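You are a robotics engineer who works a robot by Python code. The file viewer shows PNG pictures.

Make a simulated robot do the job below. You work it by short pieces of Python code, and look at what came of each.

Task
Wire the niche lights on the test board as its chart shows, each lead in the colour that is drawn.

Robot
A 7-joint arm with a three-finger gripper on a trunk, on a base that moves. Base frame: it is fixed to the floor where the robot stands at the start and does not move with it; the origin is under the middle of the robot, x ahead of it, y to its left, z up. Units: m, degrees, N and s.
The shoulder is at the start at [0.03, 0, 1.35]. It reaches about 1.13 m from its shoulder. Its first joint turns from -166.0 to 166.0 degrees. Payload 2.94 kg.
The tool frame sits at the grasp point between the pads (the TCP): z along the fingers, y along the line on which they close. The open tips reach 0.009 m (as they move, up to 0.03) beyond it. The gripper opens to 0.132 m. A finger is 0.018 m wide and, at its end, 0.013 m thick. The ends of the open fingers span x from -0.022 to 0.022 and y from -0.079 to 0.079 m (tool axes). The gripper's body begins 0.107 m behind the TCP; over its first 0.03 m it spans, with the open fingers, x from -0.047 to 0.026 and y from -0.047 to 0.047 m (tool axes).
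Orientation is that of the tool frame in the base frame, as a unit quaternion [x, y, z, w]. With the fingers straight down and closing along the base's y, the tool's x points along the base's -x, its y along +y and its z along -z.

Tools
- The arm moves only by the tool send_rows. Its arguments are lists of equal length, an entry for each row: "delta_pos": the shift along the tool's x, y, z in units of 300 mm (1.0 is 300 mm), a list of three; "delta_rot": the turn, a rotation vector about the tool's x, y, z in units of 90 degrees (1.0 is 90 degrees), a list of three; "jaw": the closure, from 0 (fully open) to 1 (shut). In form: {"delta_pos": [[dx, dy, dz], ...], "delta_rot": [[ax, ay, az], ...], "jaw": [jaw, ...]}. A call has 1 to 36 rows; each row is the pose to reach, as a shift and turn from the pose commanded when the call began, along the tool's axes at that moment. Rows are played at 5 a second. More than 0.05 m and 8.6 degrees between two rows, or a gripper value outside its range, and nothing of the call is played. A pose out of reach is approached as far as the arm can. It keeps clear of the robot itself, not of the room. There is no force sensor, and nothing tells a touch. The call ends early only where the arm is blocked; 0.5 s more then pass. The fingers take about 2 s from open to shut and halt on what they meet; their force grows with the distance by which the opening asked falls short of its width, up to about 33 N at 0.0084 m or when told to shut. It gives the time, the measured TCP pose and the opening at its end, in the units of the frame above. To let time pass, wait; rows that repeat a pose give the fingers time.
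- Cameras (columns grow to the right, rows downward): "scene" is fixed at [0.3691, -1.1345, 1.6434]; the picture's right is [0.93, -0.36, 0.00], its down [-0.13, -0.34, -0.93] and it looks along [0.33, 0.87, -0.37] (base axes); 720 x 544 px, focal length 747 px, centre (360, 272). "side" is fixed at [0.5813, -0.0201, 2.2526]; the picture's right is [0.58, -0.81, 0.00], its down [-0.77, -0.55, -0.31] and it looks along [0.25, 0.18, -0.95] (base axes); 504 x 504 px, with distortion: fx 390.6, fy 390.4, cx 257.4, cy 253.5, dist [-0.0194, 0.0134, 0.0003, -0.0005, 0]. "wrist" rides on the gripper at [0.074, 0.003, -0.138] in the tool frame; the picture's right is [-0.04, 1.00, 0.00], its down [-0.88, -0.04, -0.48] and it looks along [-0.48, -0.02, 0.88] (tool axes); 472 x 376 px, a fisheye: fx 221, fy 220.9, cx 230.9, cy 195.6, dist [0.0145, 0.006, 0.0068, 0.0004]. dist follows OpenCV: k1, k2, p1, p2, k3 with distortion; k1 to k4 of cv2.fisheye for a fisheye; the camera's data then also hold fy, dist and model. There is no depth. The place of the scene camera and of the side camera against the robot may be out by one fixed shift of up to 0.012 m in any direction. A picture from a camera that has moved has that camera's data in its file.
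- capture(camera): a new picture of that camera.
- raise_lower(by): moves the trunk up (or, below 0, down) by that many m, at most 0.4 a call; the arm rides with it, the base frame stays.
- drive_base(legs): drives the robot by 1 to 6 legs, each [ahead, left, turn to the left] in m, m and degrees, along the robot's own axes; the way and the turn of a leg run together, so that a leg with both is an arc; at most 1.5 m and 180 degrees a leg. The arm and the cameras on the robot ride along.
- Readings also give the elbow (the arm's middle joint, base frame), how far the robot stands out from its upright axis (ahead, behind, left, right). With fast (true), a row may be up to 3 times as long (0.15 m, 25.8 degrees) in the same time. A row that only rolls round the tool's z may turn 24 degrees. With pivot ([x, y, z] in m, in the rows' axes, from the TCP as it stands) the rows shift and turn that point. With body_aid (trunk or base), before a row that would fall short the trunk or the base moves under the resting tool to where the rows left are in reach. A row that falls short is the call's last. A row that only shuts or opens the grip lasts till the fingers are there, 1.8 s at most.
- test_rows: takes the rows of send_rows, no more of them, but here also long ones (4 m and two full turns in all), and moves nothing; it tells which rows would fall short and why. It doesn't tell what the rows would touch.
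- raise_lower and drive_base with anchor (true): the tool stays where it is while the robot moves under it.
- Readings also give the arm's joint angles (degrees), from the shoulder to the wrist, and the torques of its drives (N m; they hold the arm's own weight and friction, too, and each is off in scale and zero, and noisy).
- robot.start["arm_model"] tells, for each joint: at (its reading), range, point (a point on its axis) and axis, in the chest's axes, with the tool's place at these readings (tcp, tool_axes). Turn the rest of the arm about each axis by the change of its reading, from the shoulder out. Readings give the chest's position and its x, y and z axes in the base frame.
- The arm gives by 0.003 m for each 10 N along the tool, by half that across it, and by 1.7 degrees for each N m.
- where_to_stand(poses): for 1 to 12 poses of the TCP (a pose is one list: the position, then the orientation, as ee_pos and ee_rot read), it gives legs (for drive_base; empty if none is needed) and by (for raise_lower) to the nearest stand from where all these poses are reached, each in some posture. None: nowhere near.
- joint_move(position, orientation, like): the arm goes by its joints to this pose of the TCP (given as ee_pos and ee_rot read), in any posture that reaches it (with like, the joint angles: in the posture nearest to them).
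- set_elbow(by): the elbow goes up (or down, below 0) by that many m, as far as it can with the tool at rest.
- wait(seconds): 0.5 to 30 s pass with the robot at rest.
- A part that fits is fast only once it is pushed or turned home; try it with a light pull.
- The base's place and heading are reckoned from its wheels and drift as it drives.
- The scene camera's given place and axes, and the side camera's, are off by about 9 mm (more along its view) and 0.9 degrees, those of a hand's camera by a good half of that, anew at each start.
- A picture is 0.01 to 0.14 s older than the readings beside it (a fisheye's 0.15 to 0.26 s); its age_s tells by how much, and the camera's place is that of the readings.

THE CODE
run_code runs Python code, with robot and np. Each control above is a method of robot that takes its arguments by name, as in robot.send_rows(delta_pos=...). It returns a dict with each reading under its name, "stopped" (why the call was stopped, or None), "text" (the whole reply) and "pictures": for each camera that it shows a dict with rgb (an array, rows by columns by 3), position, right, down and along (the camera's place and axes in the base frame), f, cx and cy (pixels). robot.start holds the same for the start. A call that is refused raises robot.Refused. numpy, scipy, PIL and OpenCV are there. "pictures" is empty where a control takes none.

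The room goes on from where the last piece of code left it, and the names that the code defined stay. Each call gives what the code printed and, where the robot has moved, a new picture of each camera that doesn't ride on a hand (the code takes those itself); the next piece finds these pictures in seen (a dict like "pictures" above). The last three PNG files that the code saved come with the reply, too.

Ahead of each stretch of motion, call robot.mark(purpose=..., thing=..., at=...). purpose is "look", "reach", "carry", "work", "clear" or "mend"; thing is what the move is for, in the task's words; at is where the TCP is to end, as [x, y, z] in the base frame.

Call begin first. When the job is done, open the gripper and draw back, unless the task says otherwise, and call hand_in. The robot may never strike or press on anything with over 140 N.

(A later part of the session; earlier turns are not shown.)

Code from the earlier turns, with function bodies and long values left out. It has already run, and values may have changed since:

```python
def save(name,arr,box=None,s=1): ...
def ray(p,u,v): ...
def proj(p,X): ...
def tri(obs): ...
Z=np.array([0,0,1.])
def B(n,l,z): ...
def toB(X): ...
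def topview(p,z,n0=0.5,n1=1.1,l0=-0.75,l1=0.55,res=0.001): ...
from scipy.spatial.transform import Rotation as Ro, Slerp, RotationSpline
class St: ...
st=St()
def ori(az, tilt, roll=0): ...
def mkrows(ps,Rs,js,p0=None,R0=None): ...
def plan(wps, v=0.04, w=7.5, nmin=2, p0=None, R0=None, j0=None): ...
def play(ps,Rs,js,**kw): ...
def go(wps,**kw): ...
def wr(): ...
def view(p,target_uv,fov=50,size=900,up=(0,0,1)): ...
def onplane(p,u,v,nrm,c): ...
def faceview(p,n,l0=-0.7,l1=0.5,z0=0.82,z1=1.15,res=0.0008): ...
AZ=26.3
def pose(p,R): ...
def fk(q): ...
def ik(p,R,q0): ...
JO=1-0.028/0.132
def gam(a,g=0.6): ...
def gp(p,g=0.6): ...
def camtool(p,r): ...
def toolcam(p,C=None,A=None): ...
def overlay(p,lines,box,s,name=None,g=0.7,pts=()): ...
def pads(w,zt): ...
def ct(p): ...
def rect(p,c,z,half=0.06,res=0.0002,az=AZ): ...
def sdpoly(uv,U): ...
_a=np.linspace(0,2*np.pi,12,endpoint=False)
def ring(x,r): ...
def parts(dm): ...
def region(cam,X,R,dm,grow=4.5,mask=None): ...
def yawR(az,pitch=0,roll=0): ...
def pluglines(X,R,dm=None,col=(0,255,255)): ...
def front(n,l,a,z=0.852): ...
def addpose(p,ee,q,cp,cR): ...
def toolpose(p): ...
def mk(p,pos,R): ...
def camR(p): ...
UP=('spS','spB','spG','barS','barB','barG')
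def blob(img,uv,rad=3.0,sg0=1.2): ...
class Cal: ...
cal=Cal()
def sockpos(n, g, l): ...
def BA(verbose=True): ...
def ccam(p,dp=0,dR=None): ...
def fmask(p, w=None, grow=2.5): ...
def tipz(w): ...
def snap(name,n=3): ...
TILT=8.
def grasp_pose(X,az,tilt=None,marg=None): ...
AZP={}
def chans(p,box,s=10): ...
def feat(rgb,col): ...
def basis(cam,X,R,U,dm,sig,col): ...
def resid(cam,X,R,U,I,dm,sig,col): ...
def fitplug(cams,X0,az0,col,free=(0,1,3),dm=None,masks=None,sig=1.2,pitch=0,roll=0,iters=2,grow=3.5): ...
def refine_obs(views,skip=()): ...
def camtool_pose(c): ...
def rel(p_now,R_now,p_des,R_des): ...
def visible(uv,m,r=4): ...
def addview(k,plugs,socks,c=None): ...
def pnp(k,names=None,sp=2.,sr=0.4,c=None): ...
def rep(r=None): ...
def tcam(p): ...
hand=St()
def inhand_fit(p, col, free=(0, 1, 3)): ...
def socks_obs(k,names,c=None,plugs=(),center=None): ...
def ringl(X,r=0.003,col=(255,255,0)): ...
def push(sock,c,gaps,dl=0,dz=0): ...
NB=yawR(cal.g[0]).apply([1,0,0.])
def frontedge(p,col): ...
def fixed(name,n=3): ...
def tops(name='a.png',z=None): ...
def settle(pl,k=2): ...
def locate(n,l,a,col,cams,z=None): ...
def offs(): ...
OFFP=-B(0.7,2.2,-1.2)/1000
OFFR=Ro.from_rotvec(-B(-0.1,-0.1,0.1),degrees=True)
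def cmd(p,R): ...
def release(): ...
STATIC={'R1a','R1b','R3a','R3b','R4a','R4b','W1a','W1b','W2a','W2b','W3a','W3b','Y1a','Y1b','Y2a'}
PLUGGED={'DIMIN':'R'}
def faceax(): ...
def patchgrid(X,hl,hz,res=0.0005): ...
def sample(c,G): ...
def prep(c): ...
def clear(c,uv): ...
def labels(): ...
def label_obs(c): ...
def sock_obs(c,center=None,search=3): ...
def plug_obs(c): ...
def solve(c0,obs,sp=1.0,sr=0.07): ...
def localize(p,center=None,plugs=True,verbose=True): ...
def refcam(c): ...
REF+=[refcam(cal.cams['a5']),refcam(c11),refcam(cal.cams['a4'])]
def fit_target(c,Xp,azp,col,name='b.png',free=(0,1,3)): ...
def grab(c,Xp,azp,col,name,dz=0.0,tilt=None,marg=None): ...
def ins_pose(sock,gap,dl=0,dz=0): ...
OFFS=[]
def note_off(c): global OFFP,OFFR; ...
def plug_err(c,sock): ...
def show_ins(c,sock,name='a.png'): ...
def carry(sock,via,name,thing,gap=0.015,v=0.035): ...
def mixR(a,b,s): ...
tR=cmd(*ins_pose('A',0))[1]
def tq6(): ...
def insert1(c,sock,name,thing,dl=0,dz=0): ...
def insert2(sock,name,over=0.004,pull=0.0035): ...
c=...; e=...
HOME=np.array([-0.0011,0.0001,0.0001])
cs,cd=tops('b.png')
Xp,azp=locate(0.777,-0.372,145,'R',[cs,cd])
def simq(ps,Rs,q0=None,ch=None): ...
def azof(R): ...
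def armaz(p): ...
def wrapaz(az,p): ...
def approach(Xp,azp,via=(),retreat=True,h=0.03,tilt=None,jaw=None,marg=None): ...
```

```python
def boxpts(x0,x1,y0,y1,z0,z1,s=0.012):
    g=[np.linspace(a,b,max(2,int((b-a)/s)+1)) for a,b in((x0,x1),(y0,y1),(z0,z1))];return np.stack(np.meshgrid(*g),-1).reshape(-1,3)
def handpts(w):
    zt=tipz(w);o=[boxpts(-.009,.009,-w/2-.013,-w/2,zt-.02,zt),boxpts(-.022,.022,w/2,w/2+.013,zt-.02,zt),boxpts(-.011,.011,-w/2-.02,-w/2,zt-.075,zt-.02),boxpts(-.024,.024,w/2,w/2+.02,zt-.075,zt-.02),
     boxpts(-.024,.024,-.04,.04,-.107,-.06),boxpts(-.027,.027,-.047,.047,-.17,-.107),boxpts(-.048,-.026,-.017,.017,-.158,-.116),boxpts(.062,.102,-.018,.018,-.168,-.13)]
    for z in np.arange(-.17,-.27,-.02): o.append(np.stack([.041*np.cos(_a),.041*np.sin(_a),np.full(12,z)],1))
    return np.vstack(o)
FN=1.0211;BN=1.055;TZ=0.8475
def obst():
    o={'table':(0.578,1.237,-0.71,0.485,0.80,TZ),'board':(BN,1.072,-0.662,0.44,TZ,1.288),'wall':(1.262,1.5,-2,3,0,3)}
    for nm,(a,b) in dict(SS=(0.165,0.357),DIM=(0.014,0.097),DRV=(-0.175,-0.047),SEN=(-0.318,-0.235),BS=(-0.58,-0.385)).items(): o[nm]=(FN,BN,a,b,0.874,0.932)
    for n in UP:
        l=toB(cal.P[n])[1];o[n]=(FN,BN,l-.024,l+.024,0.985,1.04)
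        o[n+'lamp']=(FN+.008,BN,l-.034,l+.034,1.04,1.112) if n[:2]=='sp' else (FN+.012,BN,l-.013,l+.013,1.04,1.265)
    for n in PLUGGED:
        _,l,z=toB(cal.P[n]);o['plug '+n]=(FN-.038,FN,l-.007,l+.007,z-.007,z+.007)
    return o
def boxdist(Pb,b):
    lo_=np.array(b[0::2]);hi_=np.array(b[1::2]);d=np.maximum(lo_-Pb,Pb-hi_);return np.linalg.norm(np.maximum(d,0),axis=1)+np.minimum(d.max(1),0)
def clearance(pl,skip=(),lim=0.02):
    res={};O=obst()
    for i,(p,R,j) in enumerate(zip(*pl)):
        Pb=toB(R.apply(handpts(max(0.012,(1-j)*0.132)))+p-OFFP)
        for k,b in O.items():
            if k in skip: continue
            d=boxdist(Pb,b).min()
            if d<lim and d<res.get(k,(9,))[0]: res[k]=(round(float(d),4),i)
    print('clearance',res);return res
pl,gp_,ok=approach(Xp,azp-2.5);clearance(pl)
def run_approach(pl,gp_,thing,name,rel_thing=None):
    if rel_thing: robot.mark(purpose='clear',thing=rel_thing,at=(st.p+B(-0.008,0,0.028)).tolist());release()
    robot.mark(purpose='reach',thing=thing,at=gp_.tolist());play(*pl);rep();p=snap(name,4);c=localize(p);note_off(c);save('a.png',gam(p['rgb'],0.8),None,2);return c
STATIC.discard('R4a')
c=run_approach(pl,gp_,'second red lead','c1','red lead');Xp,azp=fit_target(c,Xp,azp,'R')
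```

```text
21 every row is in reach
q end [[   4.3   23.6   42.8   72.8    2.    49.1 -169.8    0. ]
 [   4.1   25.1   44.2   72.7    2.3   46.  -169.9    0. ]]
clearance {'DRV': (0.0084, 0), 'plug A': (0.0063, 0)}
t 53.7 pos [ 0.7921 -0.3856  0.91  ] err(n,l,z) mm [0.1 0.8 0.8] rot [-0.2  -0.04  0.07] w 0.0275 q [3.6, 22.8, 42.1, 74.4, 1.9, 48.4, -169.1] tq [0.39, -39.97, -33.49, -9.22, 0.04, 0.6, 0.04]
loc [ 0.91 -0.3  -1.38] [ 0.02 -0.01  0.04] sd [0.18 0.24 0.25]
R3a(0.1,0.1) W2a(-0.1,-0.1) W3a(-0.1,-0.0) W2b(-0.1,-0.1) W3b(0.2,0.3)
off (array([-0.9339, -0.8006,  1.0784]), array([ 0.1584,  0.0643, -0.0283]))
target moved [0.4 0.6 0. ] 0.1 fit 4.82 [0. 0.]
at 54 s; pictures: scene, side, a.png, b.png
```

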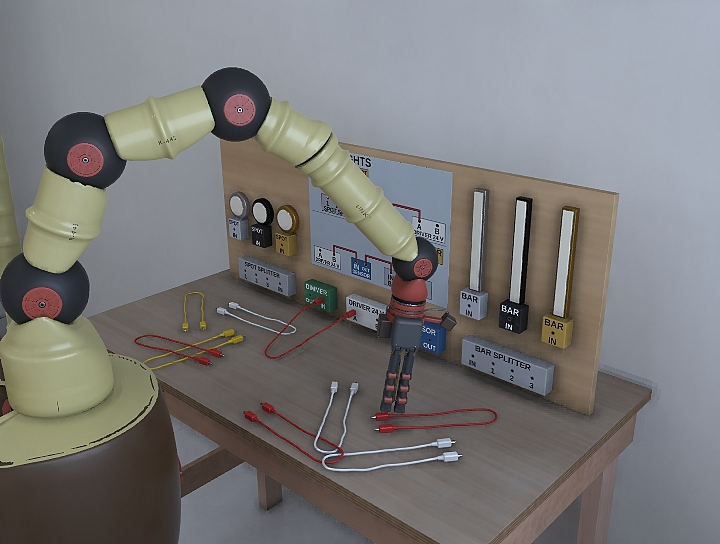

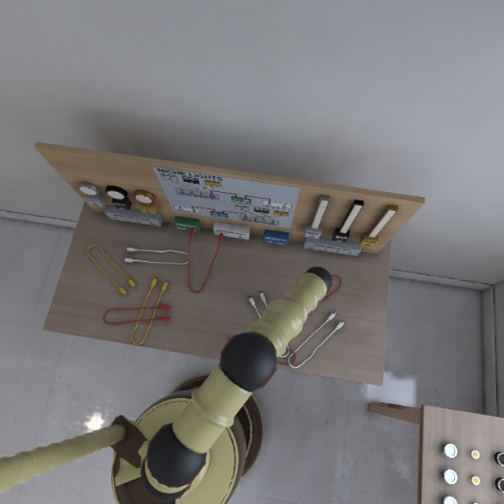

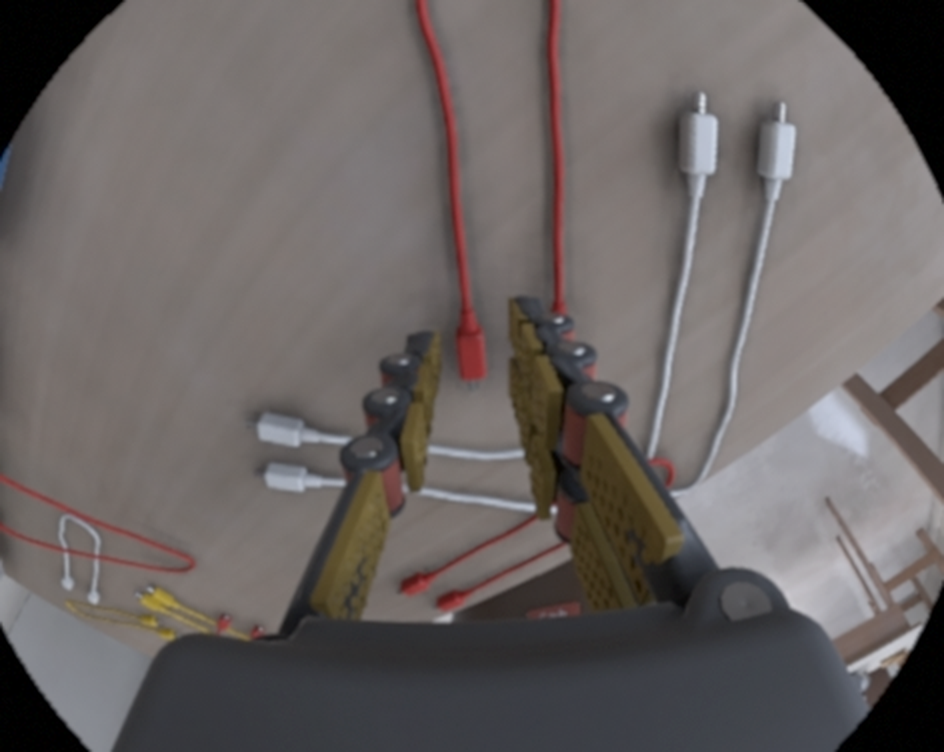

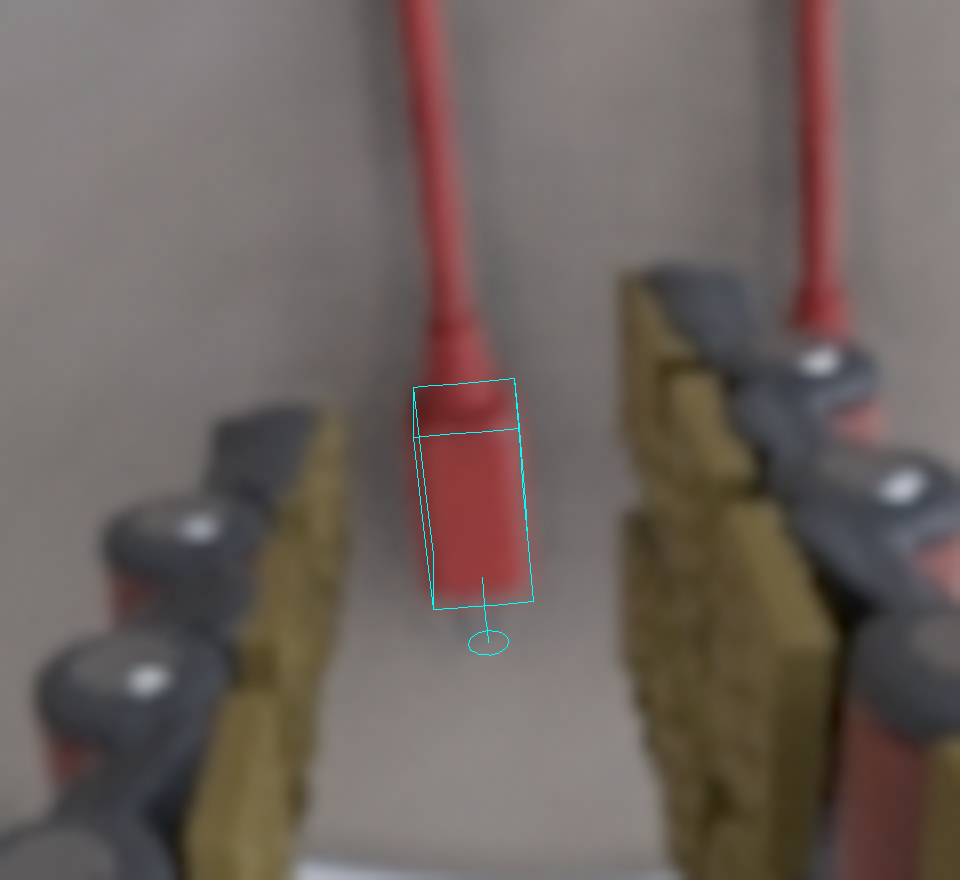

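```python
# grip with the tool 2 deg short of the plug's heading; centre on the body's middle
Xg=Xp-yawR(azp).apply([0.016,0,0])+yawR(azp-2).apply([0.016,0,0])
c=grab(c,Xg,azp-2,'R','c2');note_off(c)
def turn_via(pts,sock):
    # waypoints (n,l,z of TCP, share of the turn)
    a0=wrapaz(azof(st.R),st.p);a1=cal.g[0]
    return [(B(*x[:3])+OFFP,OFFR*ori(a0+(a1-a0)*x[3],TILT)) for x in pts]
via=turn_via([(0.785,-0.375,0.905,0.05),(0.83,-0.36,0.94,0.5),(0.90,-0.395,0.94,0.9)],'BSIN')
tp,tR=cmd(*ins_pose('BSIN',0.0));clearance(plan([(a,b,1.) for a,b in via]+[(tp,tR,1.)]))
```

```text
t 55.7 pos [ 0.789  -0.3791  0.882 ] err(n,l,z) mm [0.7 2.3 0.1] rot [ 0.02  0.08 -0.12] w 0.0127 q [3.5, 24.4, 43.3, 74.3, 2.5, 45.7, -170.0] tq [0.55, -41.25, -33.03, -8.37, 0.13, 0.4, -0.03]
loc [ 0.66 -0.72 -1.29] [0.02 0.   0.05] sd [0.16 0.23 0.22]
W2a(-0.1,-0.0) W3a(-0.1,-0.0) W2b(-0.0,-0.1) W3b(0.2,0.2)
at grasp [-0.06  0.04 -0.1 ]
in hand [-22.9708   0.0374  30.7771] yaw [-179.9323   -8.2374  179.9524]
[56 55 55 56 56 56 57 58 58 57 54 46 32 17  7  3  2  3  5  5  5  6]
off (array([-0.8723, -0.8369,  1.1819]), array([-0.0453, -0.0713,  0.0194]))
clearance {'table': (0.0086, 0), 'BS': (0.0033, 19), 'barS': (0.0104, 19), 'barSlamp': (0.0104, 19), 'barB': (0.0199, 19)}
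at 56 s; pictures: scene, side, a.png
```

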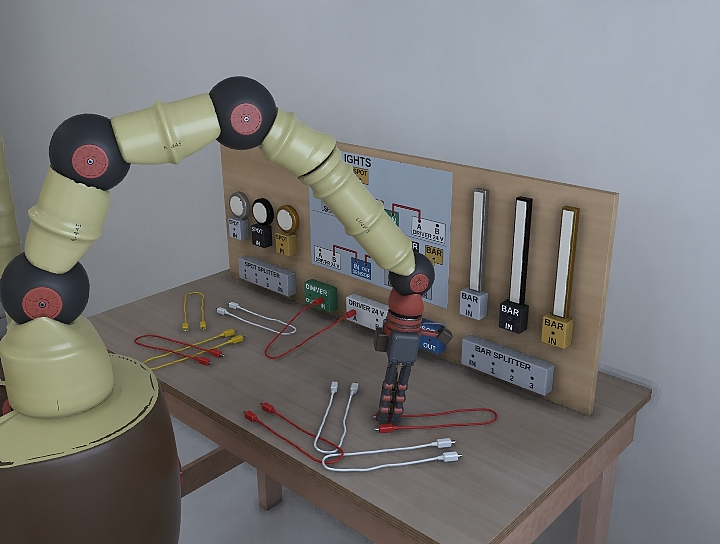

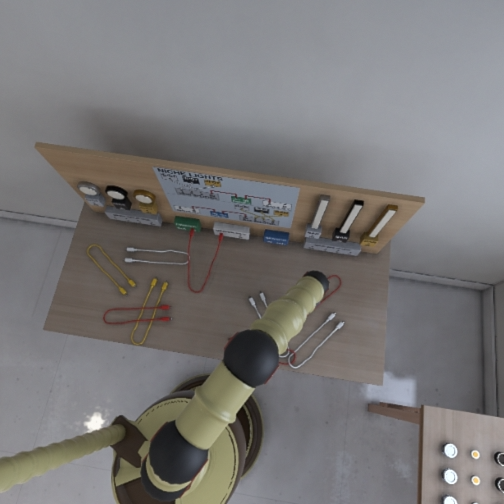

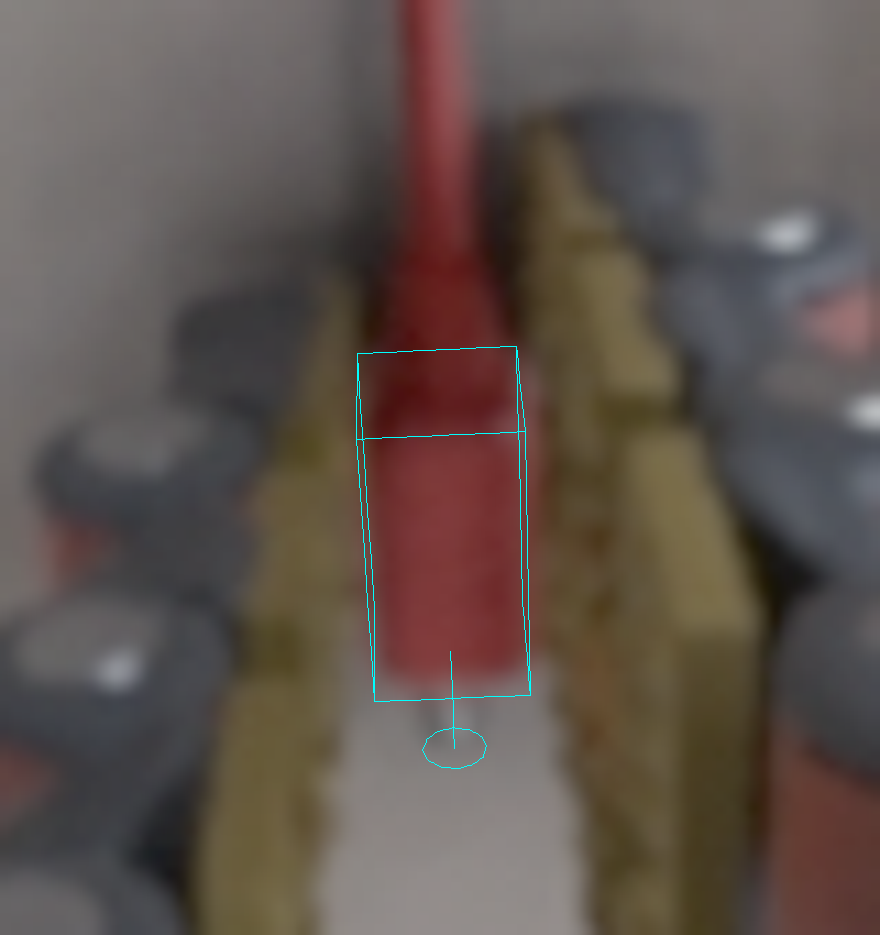

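```python
STATIC.discard('R4b')
c=carry('BSIN',via,'c3','second red lead')
```

```text
22 every row is in reach
t 60.3 pos [ 0.9758 -0.41    0.9303] err(n,l,z) mm [-0.3  1.4  0.4] rot [-0.07 -0.26  0.16] w 0.0127 q [-1.0, 36.7, 32.2, 58.9, 5.2, 44.1, -28.8] tq [0.59, -48.09, -37.51, -11.33, 0.27, -0.3, -0.03]
loc [-1.17 -0.33 -0.56] [-0.06 -0.03 -0.08] sd [0.09 0.1  0.09]
B(0.3,-0.1) SENIN(0.3,0.1) SENOUT(-0.1,-0.1) BSIN(0.1,-0.0) BS2(-0.1,-0.0) BS3(0.0,0.0) barG(0.0,-0.0) B_t(0.0,-0.0) SENIN_t(-0.1,0.1) SENIN_b(-0.1,0.0) SENOUT_b(-0.3,0.1)
off (array([ 0.3604, -1.1661, -0.2059]), array([ 0.0918,  0.2944, -0.1055]))
plug from home (n,l,z) mm [-16.06   0.32   1.56] angle [-0.14 -0.37  0.12]
[39 40 41 43 45 47 49 50 50 48 42 31 17  5 -1 -3 -3 -4 -4 -3 -3 -2]
at 60 s; pictures: scene, side, a.png, b.png
```

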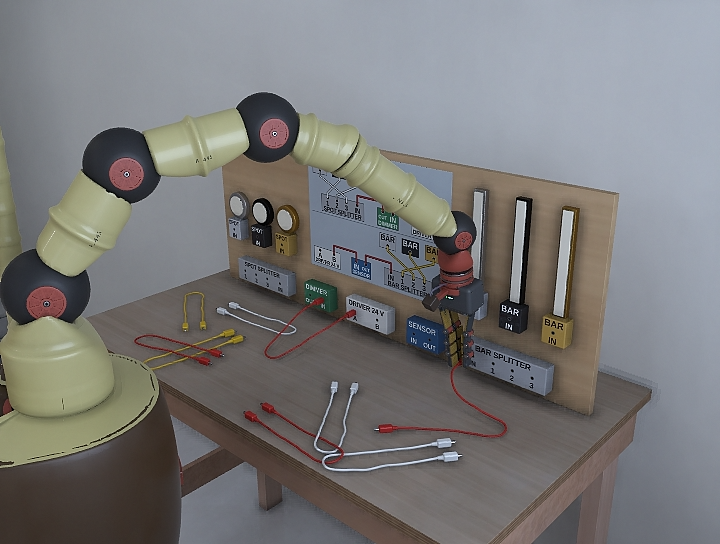

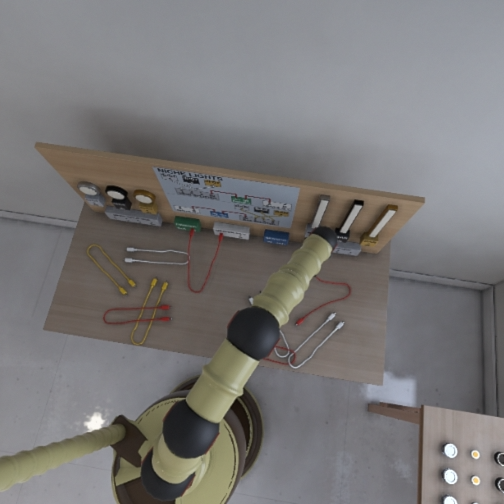

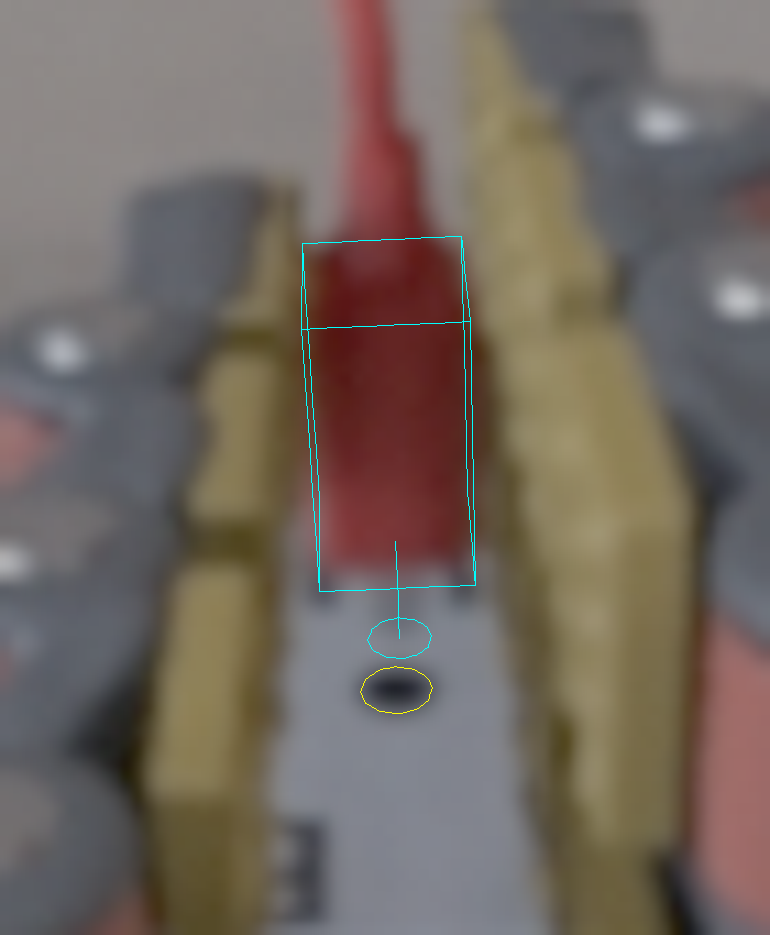

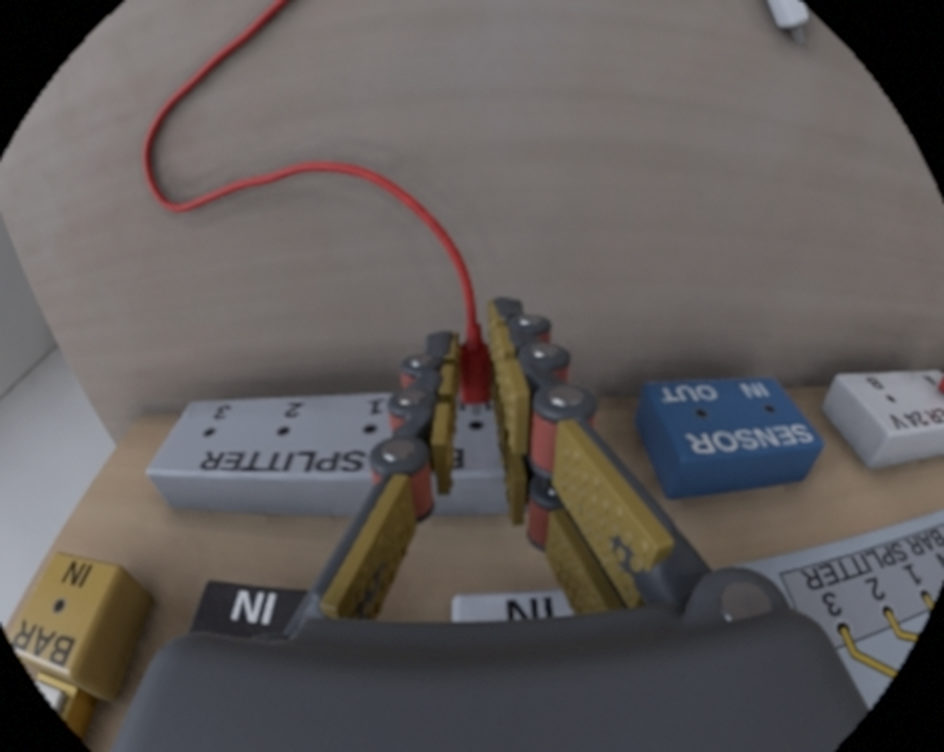

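```python
def do_insert(c,sock,nm,thing,dl=0,dz=0):
    REF.append(c)
    c,e=insert1(c,sock,nm+'i',thing,dl,dz)
    if e[0]>-0.0078:
        c,e=insert2(sock,nm+'h')
        if abs(e[0])<0.0009: PLUGGED[sock]=hand.col;print('SEATED',sock)
    else: show_ins(c,sock);print('BLOCKED')
    return c
c=do_insert(c,'BSIN','c4','second red lead into BAR SPLITTER IN');cs,cd=tops('b.png')
```

```text
socket seen off by l,z 0.07 -0.03
plug from home (n,l,z) mm [-16.06   0.25   1.56] angle [-0.14 -0.37  0.12]
t 61.5 pos [ 0.9853 -0.4105  0.9309] err(n,l,z) mm [-1.9  1.2  2.4] rot [-0.03  0.15  0.41] w 0.0127 q [-1.4, 39.1, 30.7, 56.7, 4.6, 46.2, -28.0] tq [0.7, -47.79, -37.63, -12.6, 0.11, -1.2, 0.05]
dtq [ 0.1  0.3 -0.1 -1.3 -0.2 -0.9  0.1]
loc [-0.68 -0.8  -0.95] [-0.06 -0.05 -0.01] sd [0.07 0.08 0.08]
plug from home (n,l,z) mm [-7.1   0.06  0.44] angle [-0.07  0.42  0.24]
[39 40 41 43 44 46 47 48 48 47 43 32 20  8  0 -2 -3 -3 -2 -3 -3 -3]
t 62.5 pos [ 0.9933 -0.4107  0.9295] err(n,l,z) mm [-2.9  0.9  1. ] rot [0.07 0.61 0.39] w 0.0127 q [-1.7, 40.8, 29.6, 55.0, 4.4, 47.6, -27.5] tq [-0.42, -50.03, -39.24, -14.14, 0.62, -2.95, 0.01]
dtq push [-1.  -1.9 -1.7 -2.8  0.4 -2.7  0. ]
t 63.2 pos [ 0.9929 -0.4105  0.9291] err(n,l,z) mm [4.1 1.1 0.6] rot [-0.27 -0.38  0.28] w 0.0127 q [-1.6, 39.2, 30.6, 56.4, 4.7, 45.7, -27.8] tq [2.32, -46.76, -31.96, -8.06, -0.36, 1.87, -0.04]
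dtq pull [ 1.7  1.3  5.5  3.3 -0.6  2.2 -0. ]
loc [-1.   -0.03 -0.22] [-0.1   0.11  0.06] sd [0.07 0.08 0.07]
plug from home (n,l,z) mm [0.61 0.17 0.43] angle [-0.21  0.01  0.21]
[33 35 36 38 39 41 44 44 45 44 39 30 17  6  1 -1 -1  0  0  1  1  1]
SEATED BSIN
at 63 s; pictures: scene, side, a.png, b.png
```

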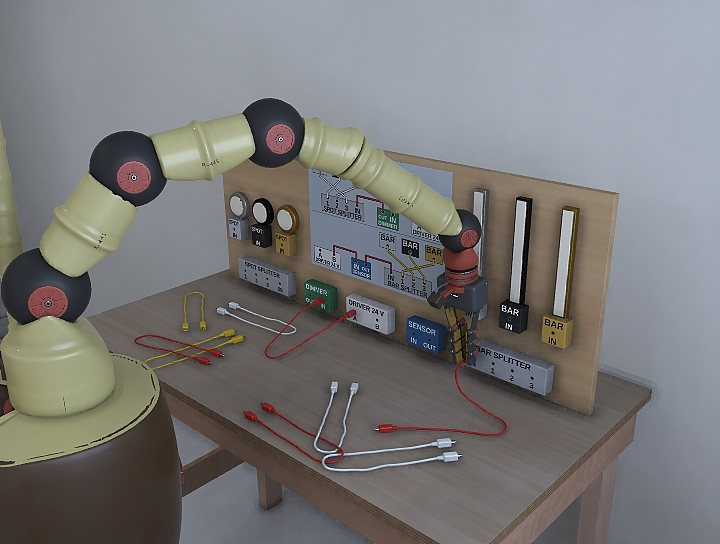

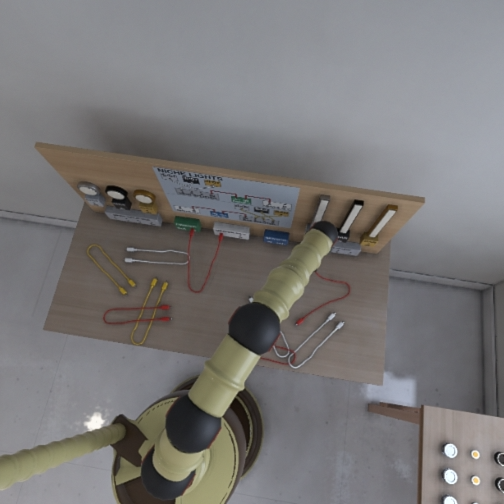

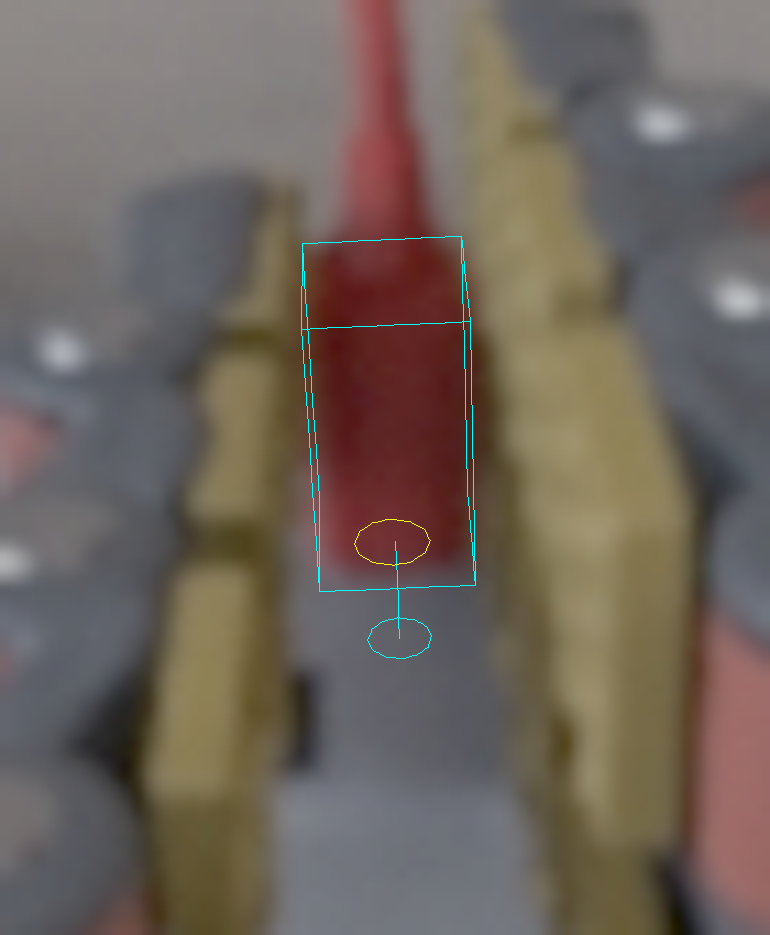

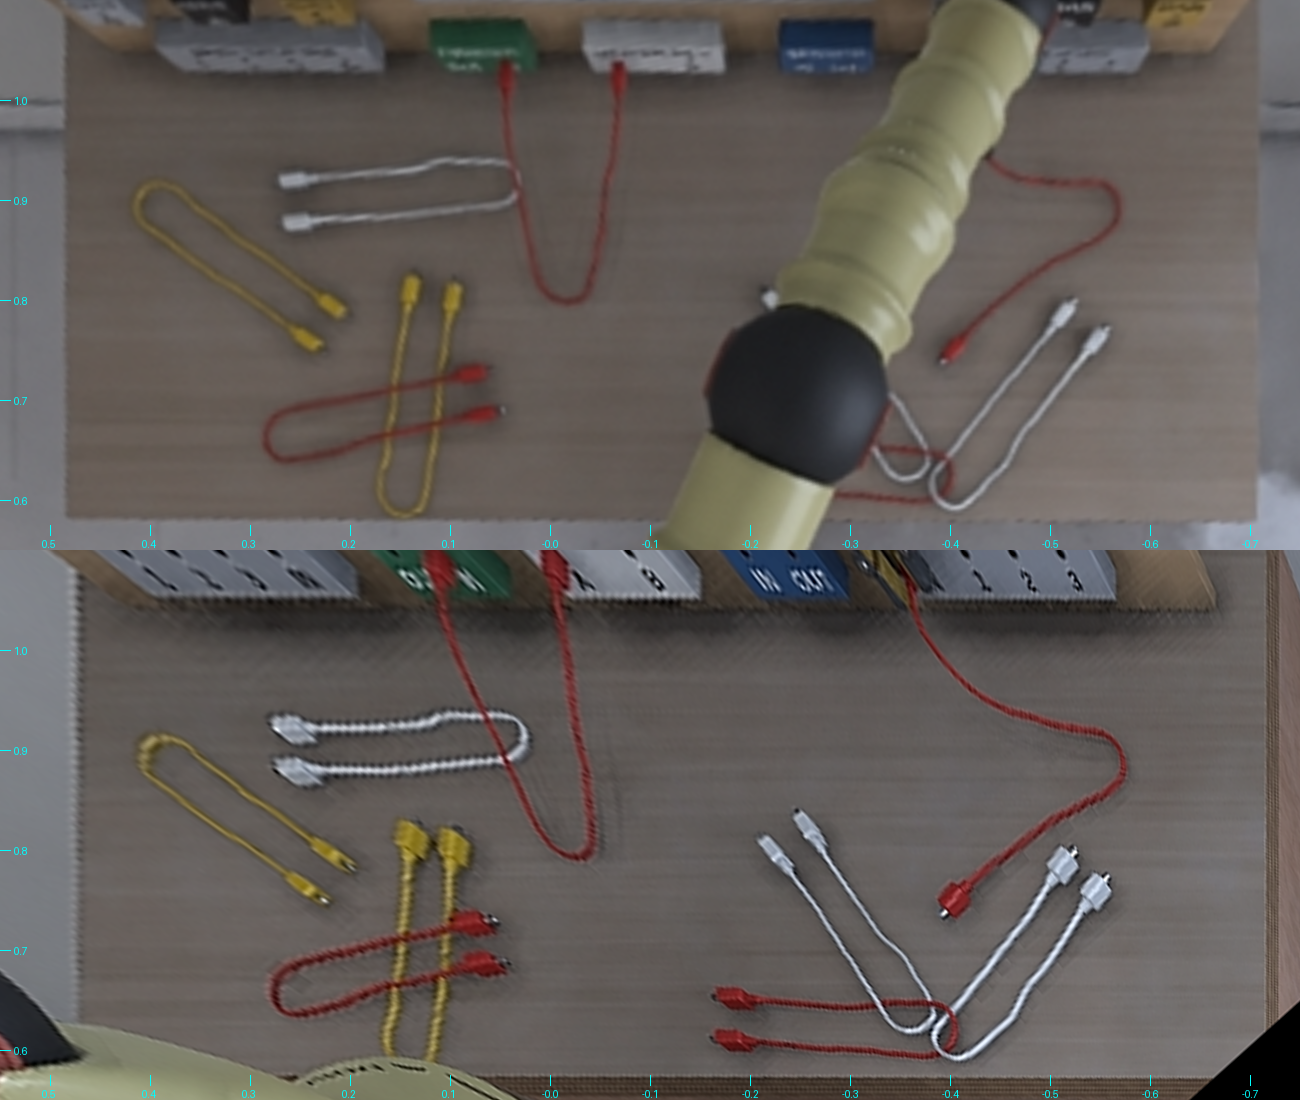

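```python
insert2.__defaults__=(0.005,0.003)
Xp,azp=locate(0.751,-0.404,141,'R',[cs,cd])
pl,gp_,ok=approach(Xp,azp-3.5);clearance(pl)
if ok:
    c=run_approach(pl,gp_,'second red lead, other plug','d1','second red lead');Xp,azp=fit_target(c,Xp,azp,'R')
```

```text
plug [ 0.75   -0.4034  0.8535] 138.9 4.79
21 every row is in reach
q end [[   8.1   22.7   42.7   74.6    1.8   48.4 -171.     0. ]
 [   8.    24.3   44.2   74.4    2.    45.2 -171.3    0. ]]
clearance {'BS': (0.0091, 0), 'barS': (0.0174, 0), 'barSlamp': (0.0154, 0), 'plug BSIN': (0.0065, 0)}
t 69.0 pos [ 0.7647 -0.4172  0.911 ] err(n,l,z) mm [1.  1.5 0.7] rot [-0.11 -0.12  0.16] w 0.0279 q [7.8, 21.4, 42.2, 75.8, 1.8, 48.2, -171.0] tq [0.78, -39.4, -32.75, -8.96, -0.02, 0.59, -0.02]
loc [ 0.2  -0.85 -1.73] [0.01 0.   0.2 ] sd [0.17 0.22 0.31]
W2a(0.0,-0.1) W3a(-0.1,0.0) W2b(-0.3,-0.0) W3b(0.2,0.1)
off (array([-1.1993, -0.5404,  1.1716]), array([ 0.0942,  0.1669, -0.3398]))
target moved [0.7 0.7 0. ] -0.1 fit 4.55 [0. 0.]
at 69 s; pictures: scene, side, a.png, b.png
```

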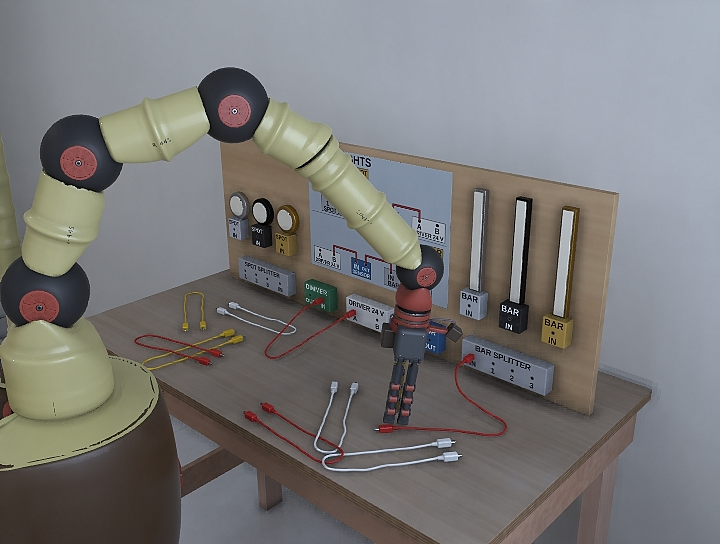

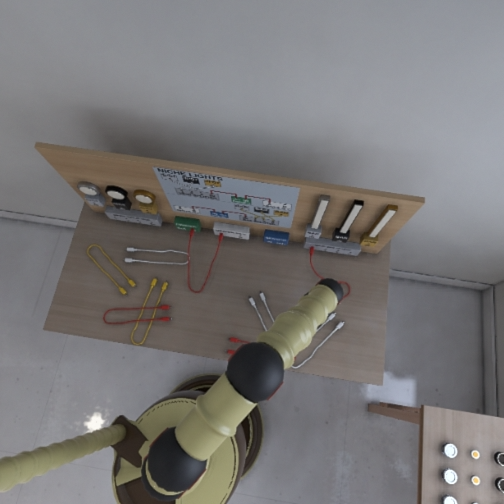

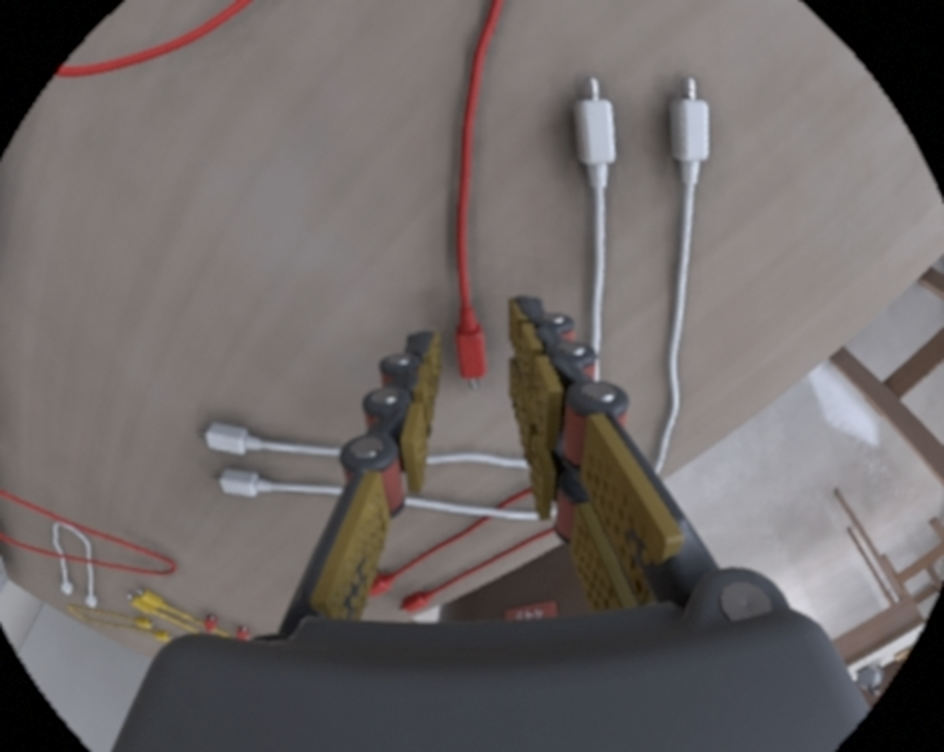

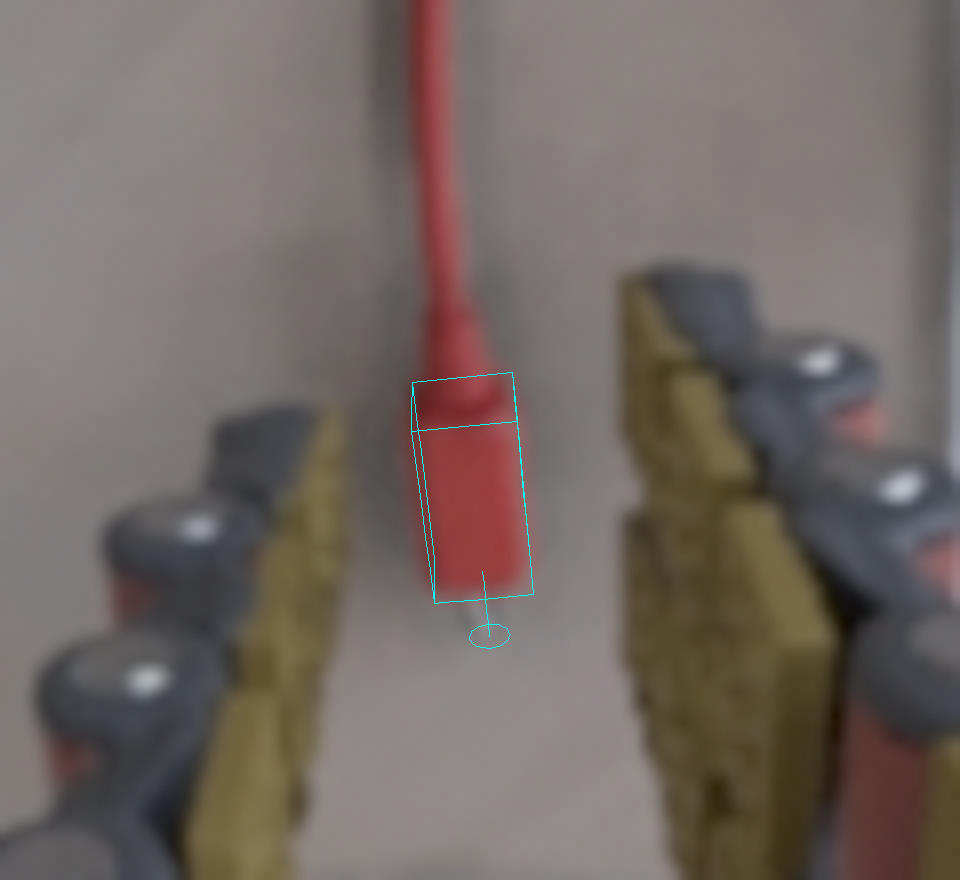

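```python
MARG=0.002
def skew(Xp,azp,d): return Xp-yawR(azp).apply([0.016,0,0])+yawR(azp+d).apply([0.016,0,0]),azp+d
c=grab(c,*skew(Xp,azp,-3.7),'R','d2');note_off(c)
via=turn_via([(0.755,-0.40,0.905,0.04),(0.775,-0.315,0.94,0.45),(0.88,-0.28,0.94,0.92)],'SENOUT')
if 0.012<st.last['gripper_width']<0.0135: c=carry('SENOUT',via,'d3','second red lead')
```

```text
t 71.2 pos [ 0.7609 -0.414   0.8831] err(n,l,z) mm [0.1 0.2 1.1] rot [-0.1   0.29  0.26] w 0.0133 q [7.6, 23.3, 43.4, 75.5, 2.0, 45.7, -170.4] tq [0.61, -40.04, -33.1, -8.66, 0.03, 0.52, -0.03]
loc [ 0.47  0.24 -1.72] [0.02 0.01 0.03] sd [0.14 0.2  0.27]
W2a(0.1,-0.1) W3a(-0.1,-0.0) W2b(-0.1,0.0) W3b(0.2,0.1)
at grasp [-1.01  0.56  0.32]
in hand [-22.3048  -0.3949  31.1708] yaw [179.772   -8.3767 179.92  ]
[58 58 58 58 57 57 57 57 57 55 48 36 23 11  5  4  4  4  4  5  5  5]
off (array([-0.1923, -1.0972,  0.8532]), array([-0.0008, -0.2695, -0.2599]))
23 every row is in reach
t 75.9 pos [ 0.9769 -0.2984  0.9317] err(n,l,z) mm [-0.7 -0.1  1.7] rot [-0.34  0.02  0.06] w 0.0128 q [-9.8, 31.2, 32.6, 68.5, 3.5, 39.0, -18.7] tq [0.64, -44.95, -35.64, -11.11, 0.22, -0.35, -0.04]
loc [-0.72  0.63 -0.29] [-0.06  0.03  0.01] sd [0.09 0.13 0.11]
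B(0.2,-0.0) SENOUT(0.1,0.1) BS1(-0.1,0.1) BS2(-0.1,0.1) BS3(-0.0,0.1) barB(-0.7,-0.3) B_t(-0.1,0.0) B_b(-0.1,-0.0) BS2_t(0.2,-0.1) BS2_b(0.2,-0.1) BS3_t(0.2,-0.1) drv_t(-0.1,-0.1)
off (array([ 1.7061, -1.0249, -1.3983]), array([ 0.3792, -0.023 , -0.0239]))
plug from home (n,l,z) mm [-16.78  -0.37   2.37] angle [-0.38 -0.25 -0.24]
[ 34  35  37  40  41  43  45  46  46  44  36  23   8  -3  -9 -13 -15 -16 -16 -14 -10  -7]
at 76 s; pictures: scene, side, a.png, b.png
```

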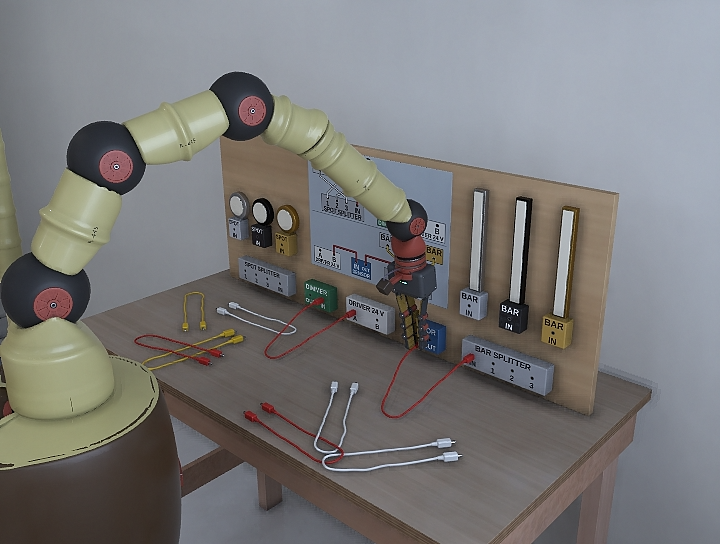

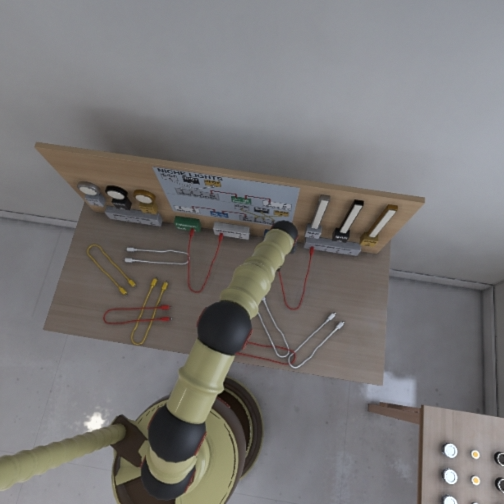

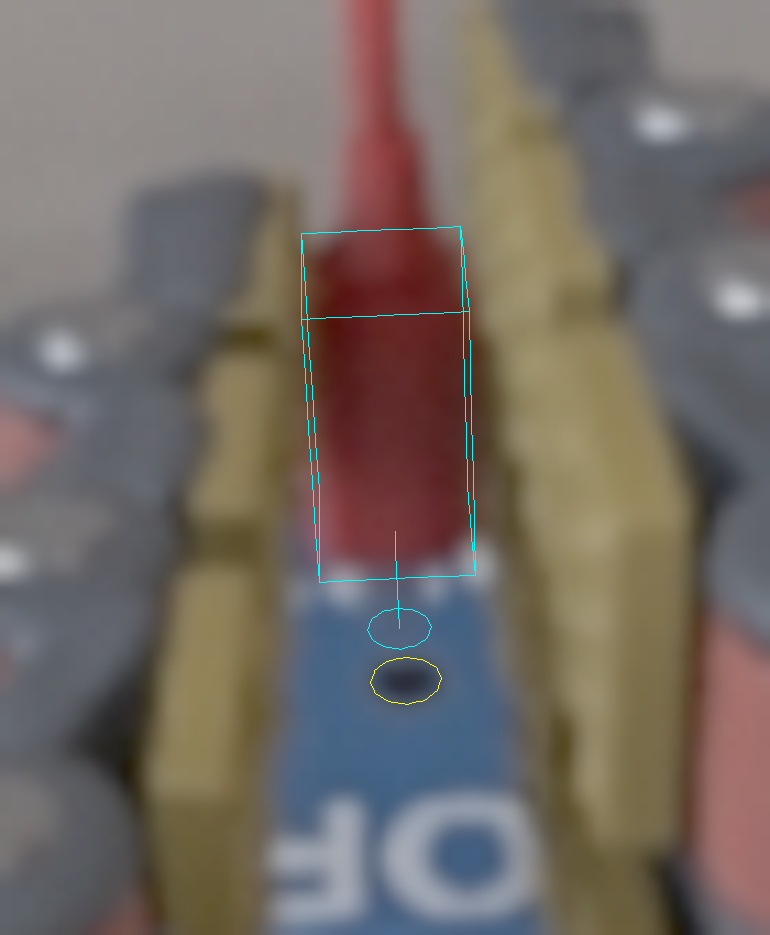

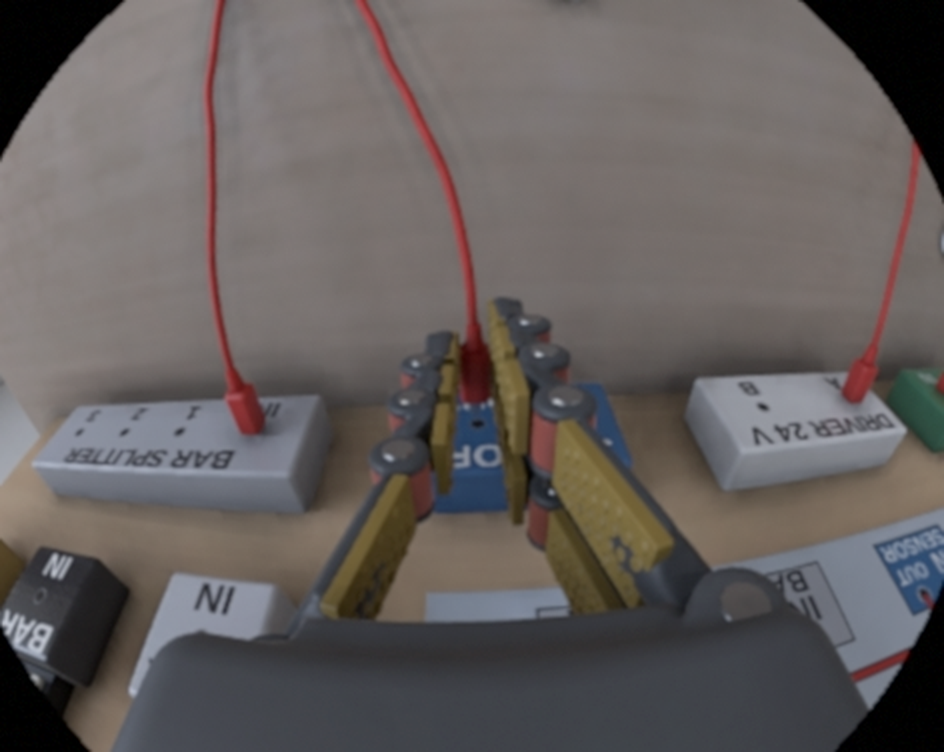

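```python
MARG=0.0025
c=do_insert(c,'SENOUT','d4','second red lead into SENSOR OUT');cs,cd=tops('b.png')
```

```text
socket seen off by l,z 0.05 0.14
plug from home (n,l,z) mm [-16.78  -0.42   2.37] angle [-0.38 -0.25 -0.24]
t 77.3 pos [ 0.9884 -0.2974  0.9284] err(n,l,z) mm [-1.   0.8  0.6] rot [-0.08 -0.03 -0.24] w 0.013 q [-9.9, 33.5, 31.6, 66.3, 4.2, 40.5, -18.9] tq [-1.03, -45.68, -37.91, -13.24, 0.53, -1.76, -0.04]
dtq [-1.7 -0.7 -2.3 -2.1  0.3 -1.4  0. ]
loc [-1.88 -0.13  0.1 ] [0.06 0.01 0.04] sd [0.08 0.1  0.09]
plug from home (n,l,z) mm [-6.63  0.45 -0.52] angle [ 0.38 -0.1  -0.22]
[ 34  35  35  37  38  39  40  42  43  43  40  33  20   7  -1  -5  -6  -7  -9 -12 -13 -13]
t 78.1 pos [ 0.9934 -0.2971  0.9296] err(n,l,z) mm [-6.1  1.1  1.8] rot [ 0.05  0.53 -0.11] w 0.013 q [-10.1, 35.2, 30.6, 64.5, 3.8, 42.3, -18.5] tq [-2.82, -47.08, -42.03, -17.04, 1.27, -4.73, -0.01]
dtq push [-3.5 -2.1 -6.4 -5.9  1.  -4.4  0. ]
t 78.9 pos [ 0.993  -0.2971  0.9292] err(n,l,z) mm [1.6 1.1 1.4] rot [ 0.02 -0.05 -0.01] w 0.013 q [-10.0, 34.1, 31.2, 65.6, 4.2, 40.8, -19.1] tq [0.01, -43.98, -33.03, -9.81, 0.25, -0.34, 0.05]
dtq pull [-0.6  1.   2.6  1.3  0.   0.   0.1]
loc [-0.77 -0.01 -0.68] [ 0.01  0.01 -0.05] sd [0.08 0.1  0.08]
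plug from home (n,l,z) mm [-0.6   0.27 -0.33] angle [ 0.31 -0.13 -0.09]
[ 33  34  36  37  37  39  40  42  43  42  39  31  18   4  -6 -10 -10  -9  -8  -7  -6  -6]
SEATED SENOUT
at 79 s; pictures: scene, side, a.png, b.png
```

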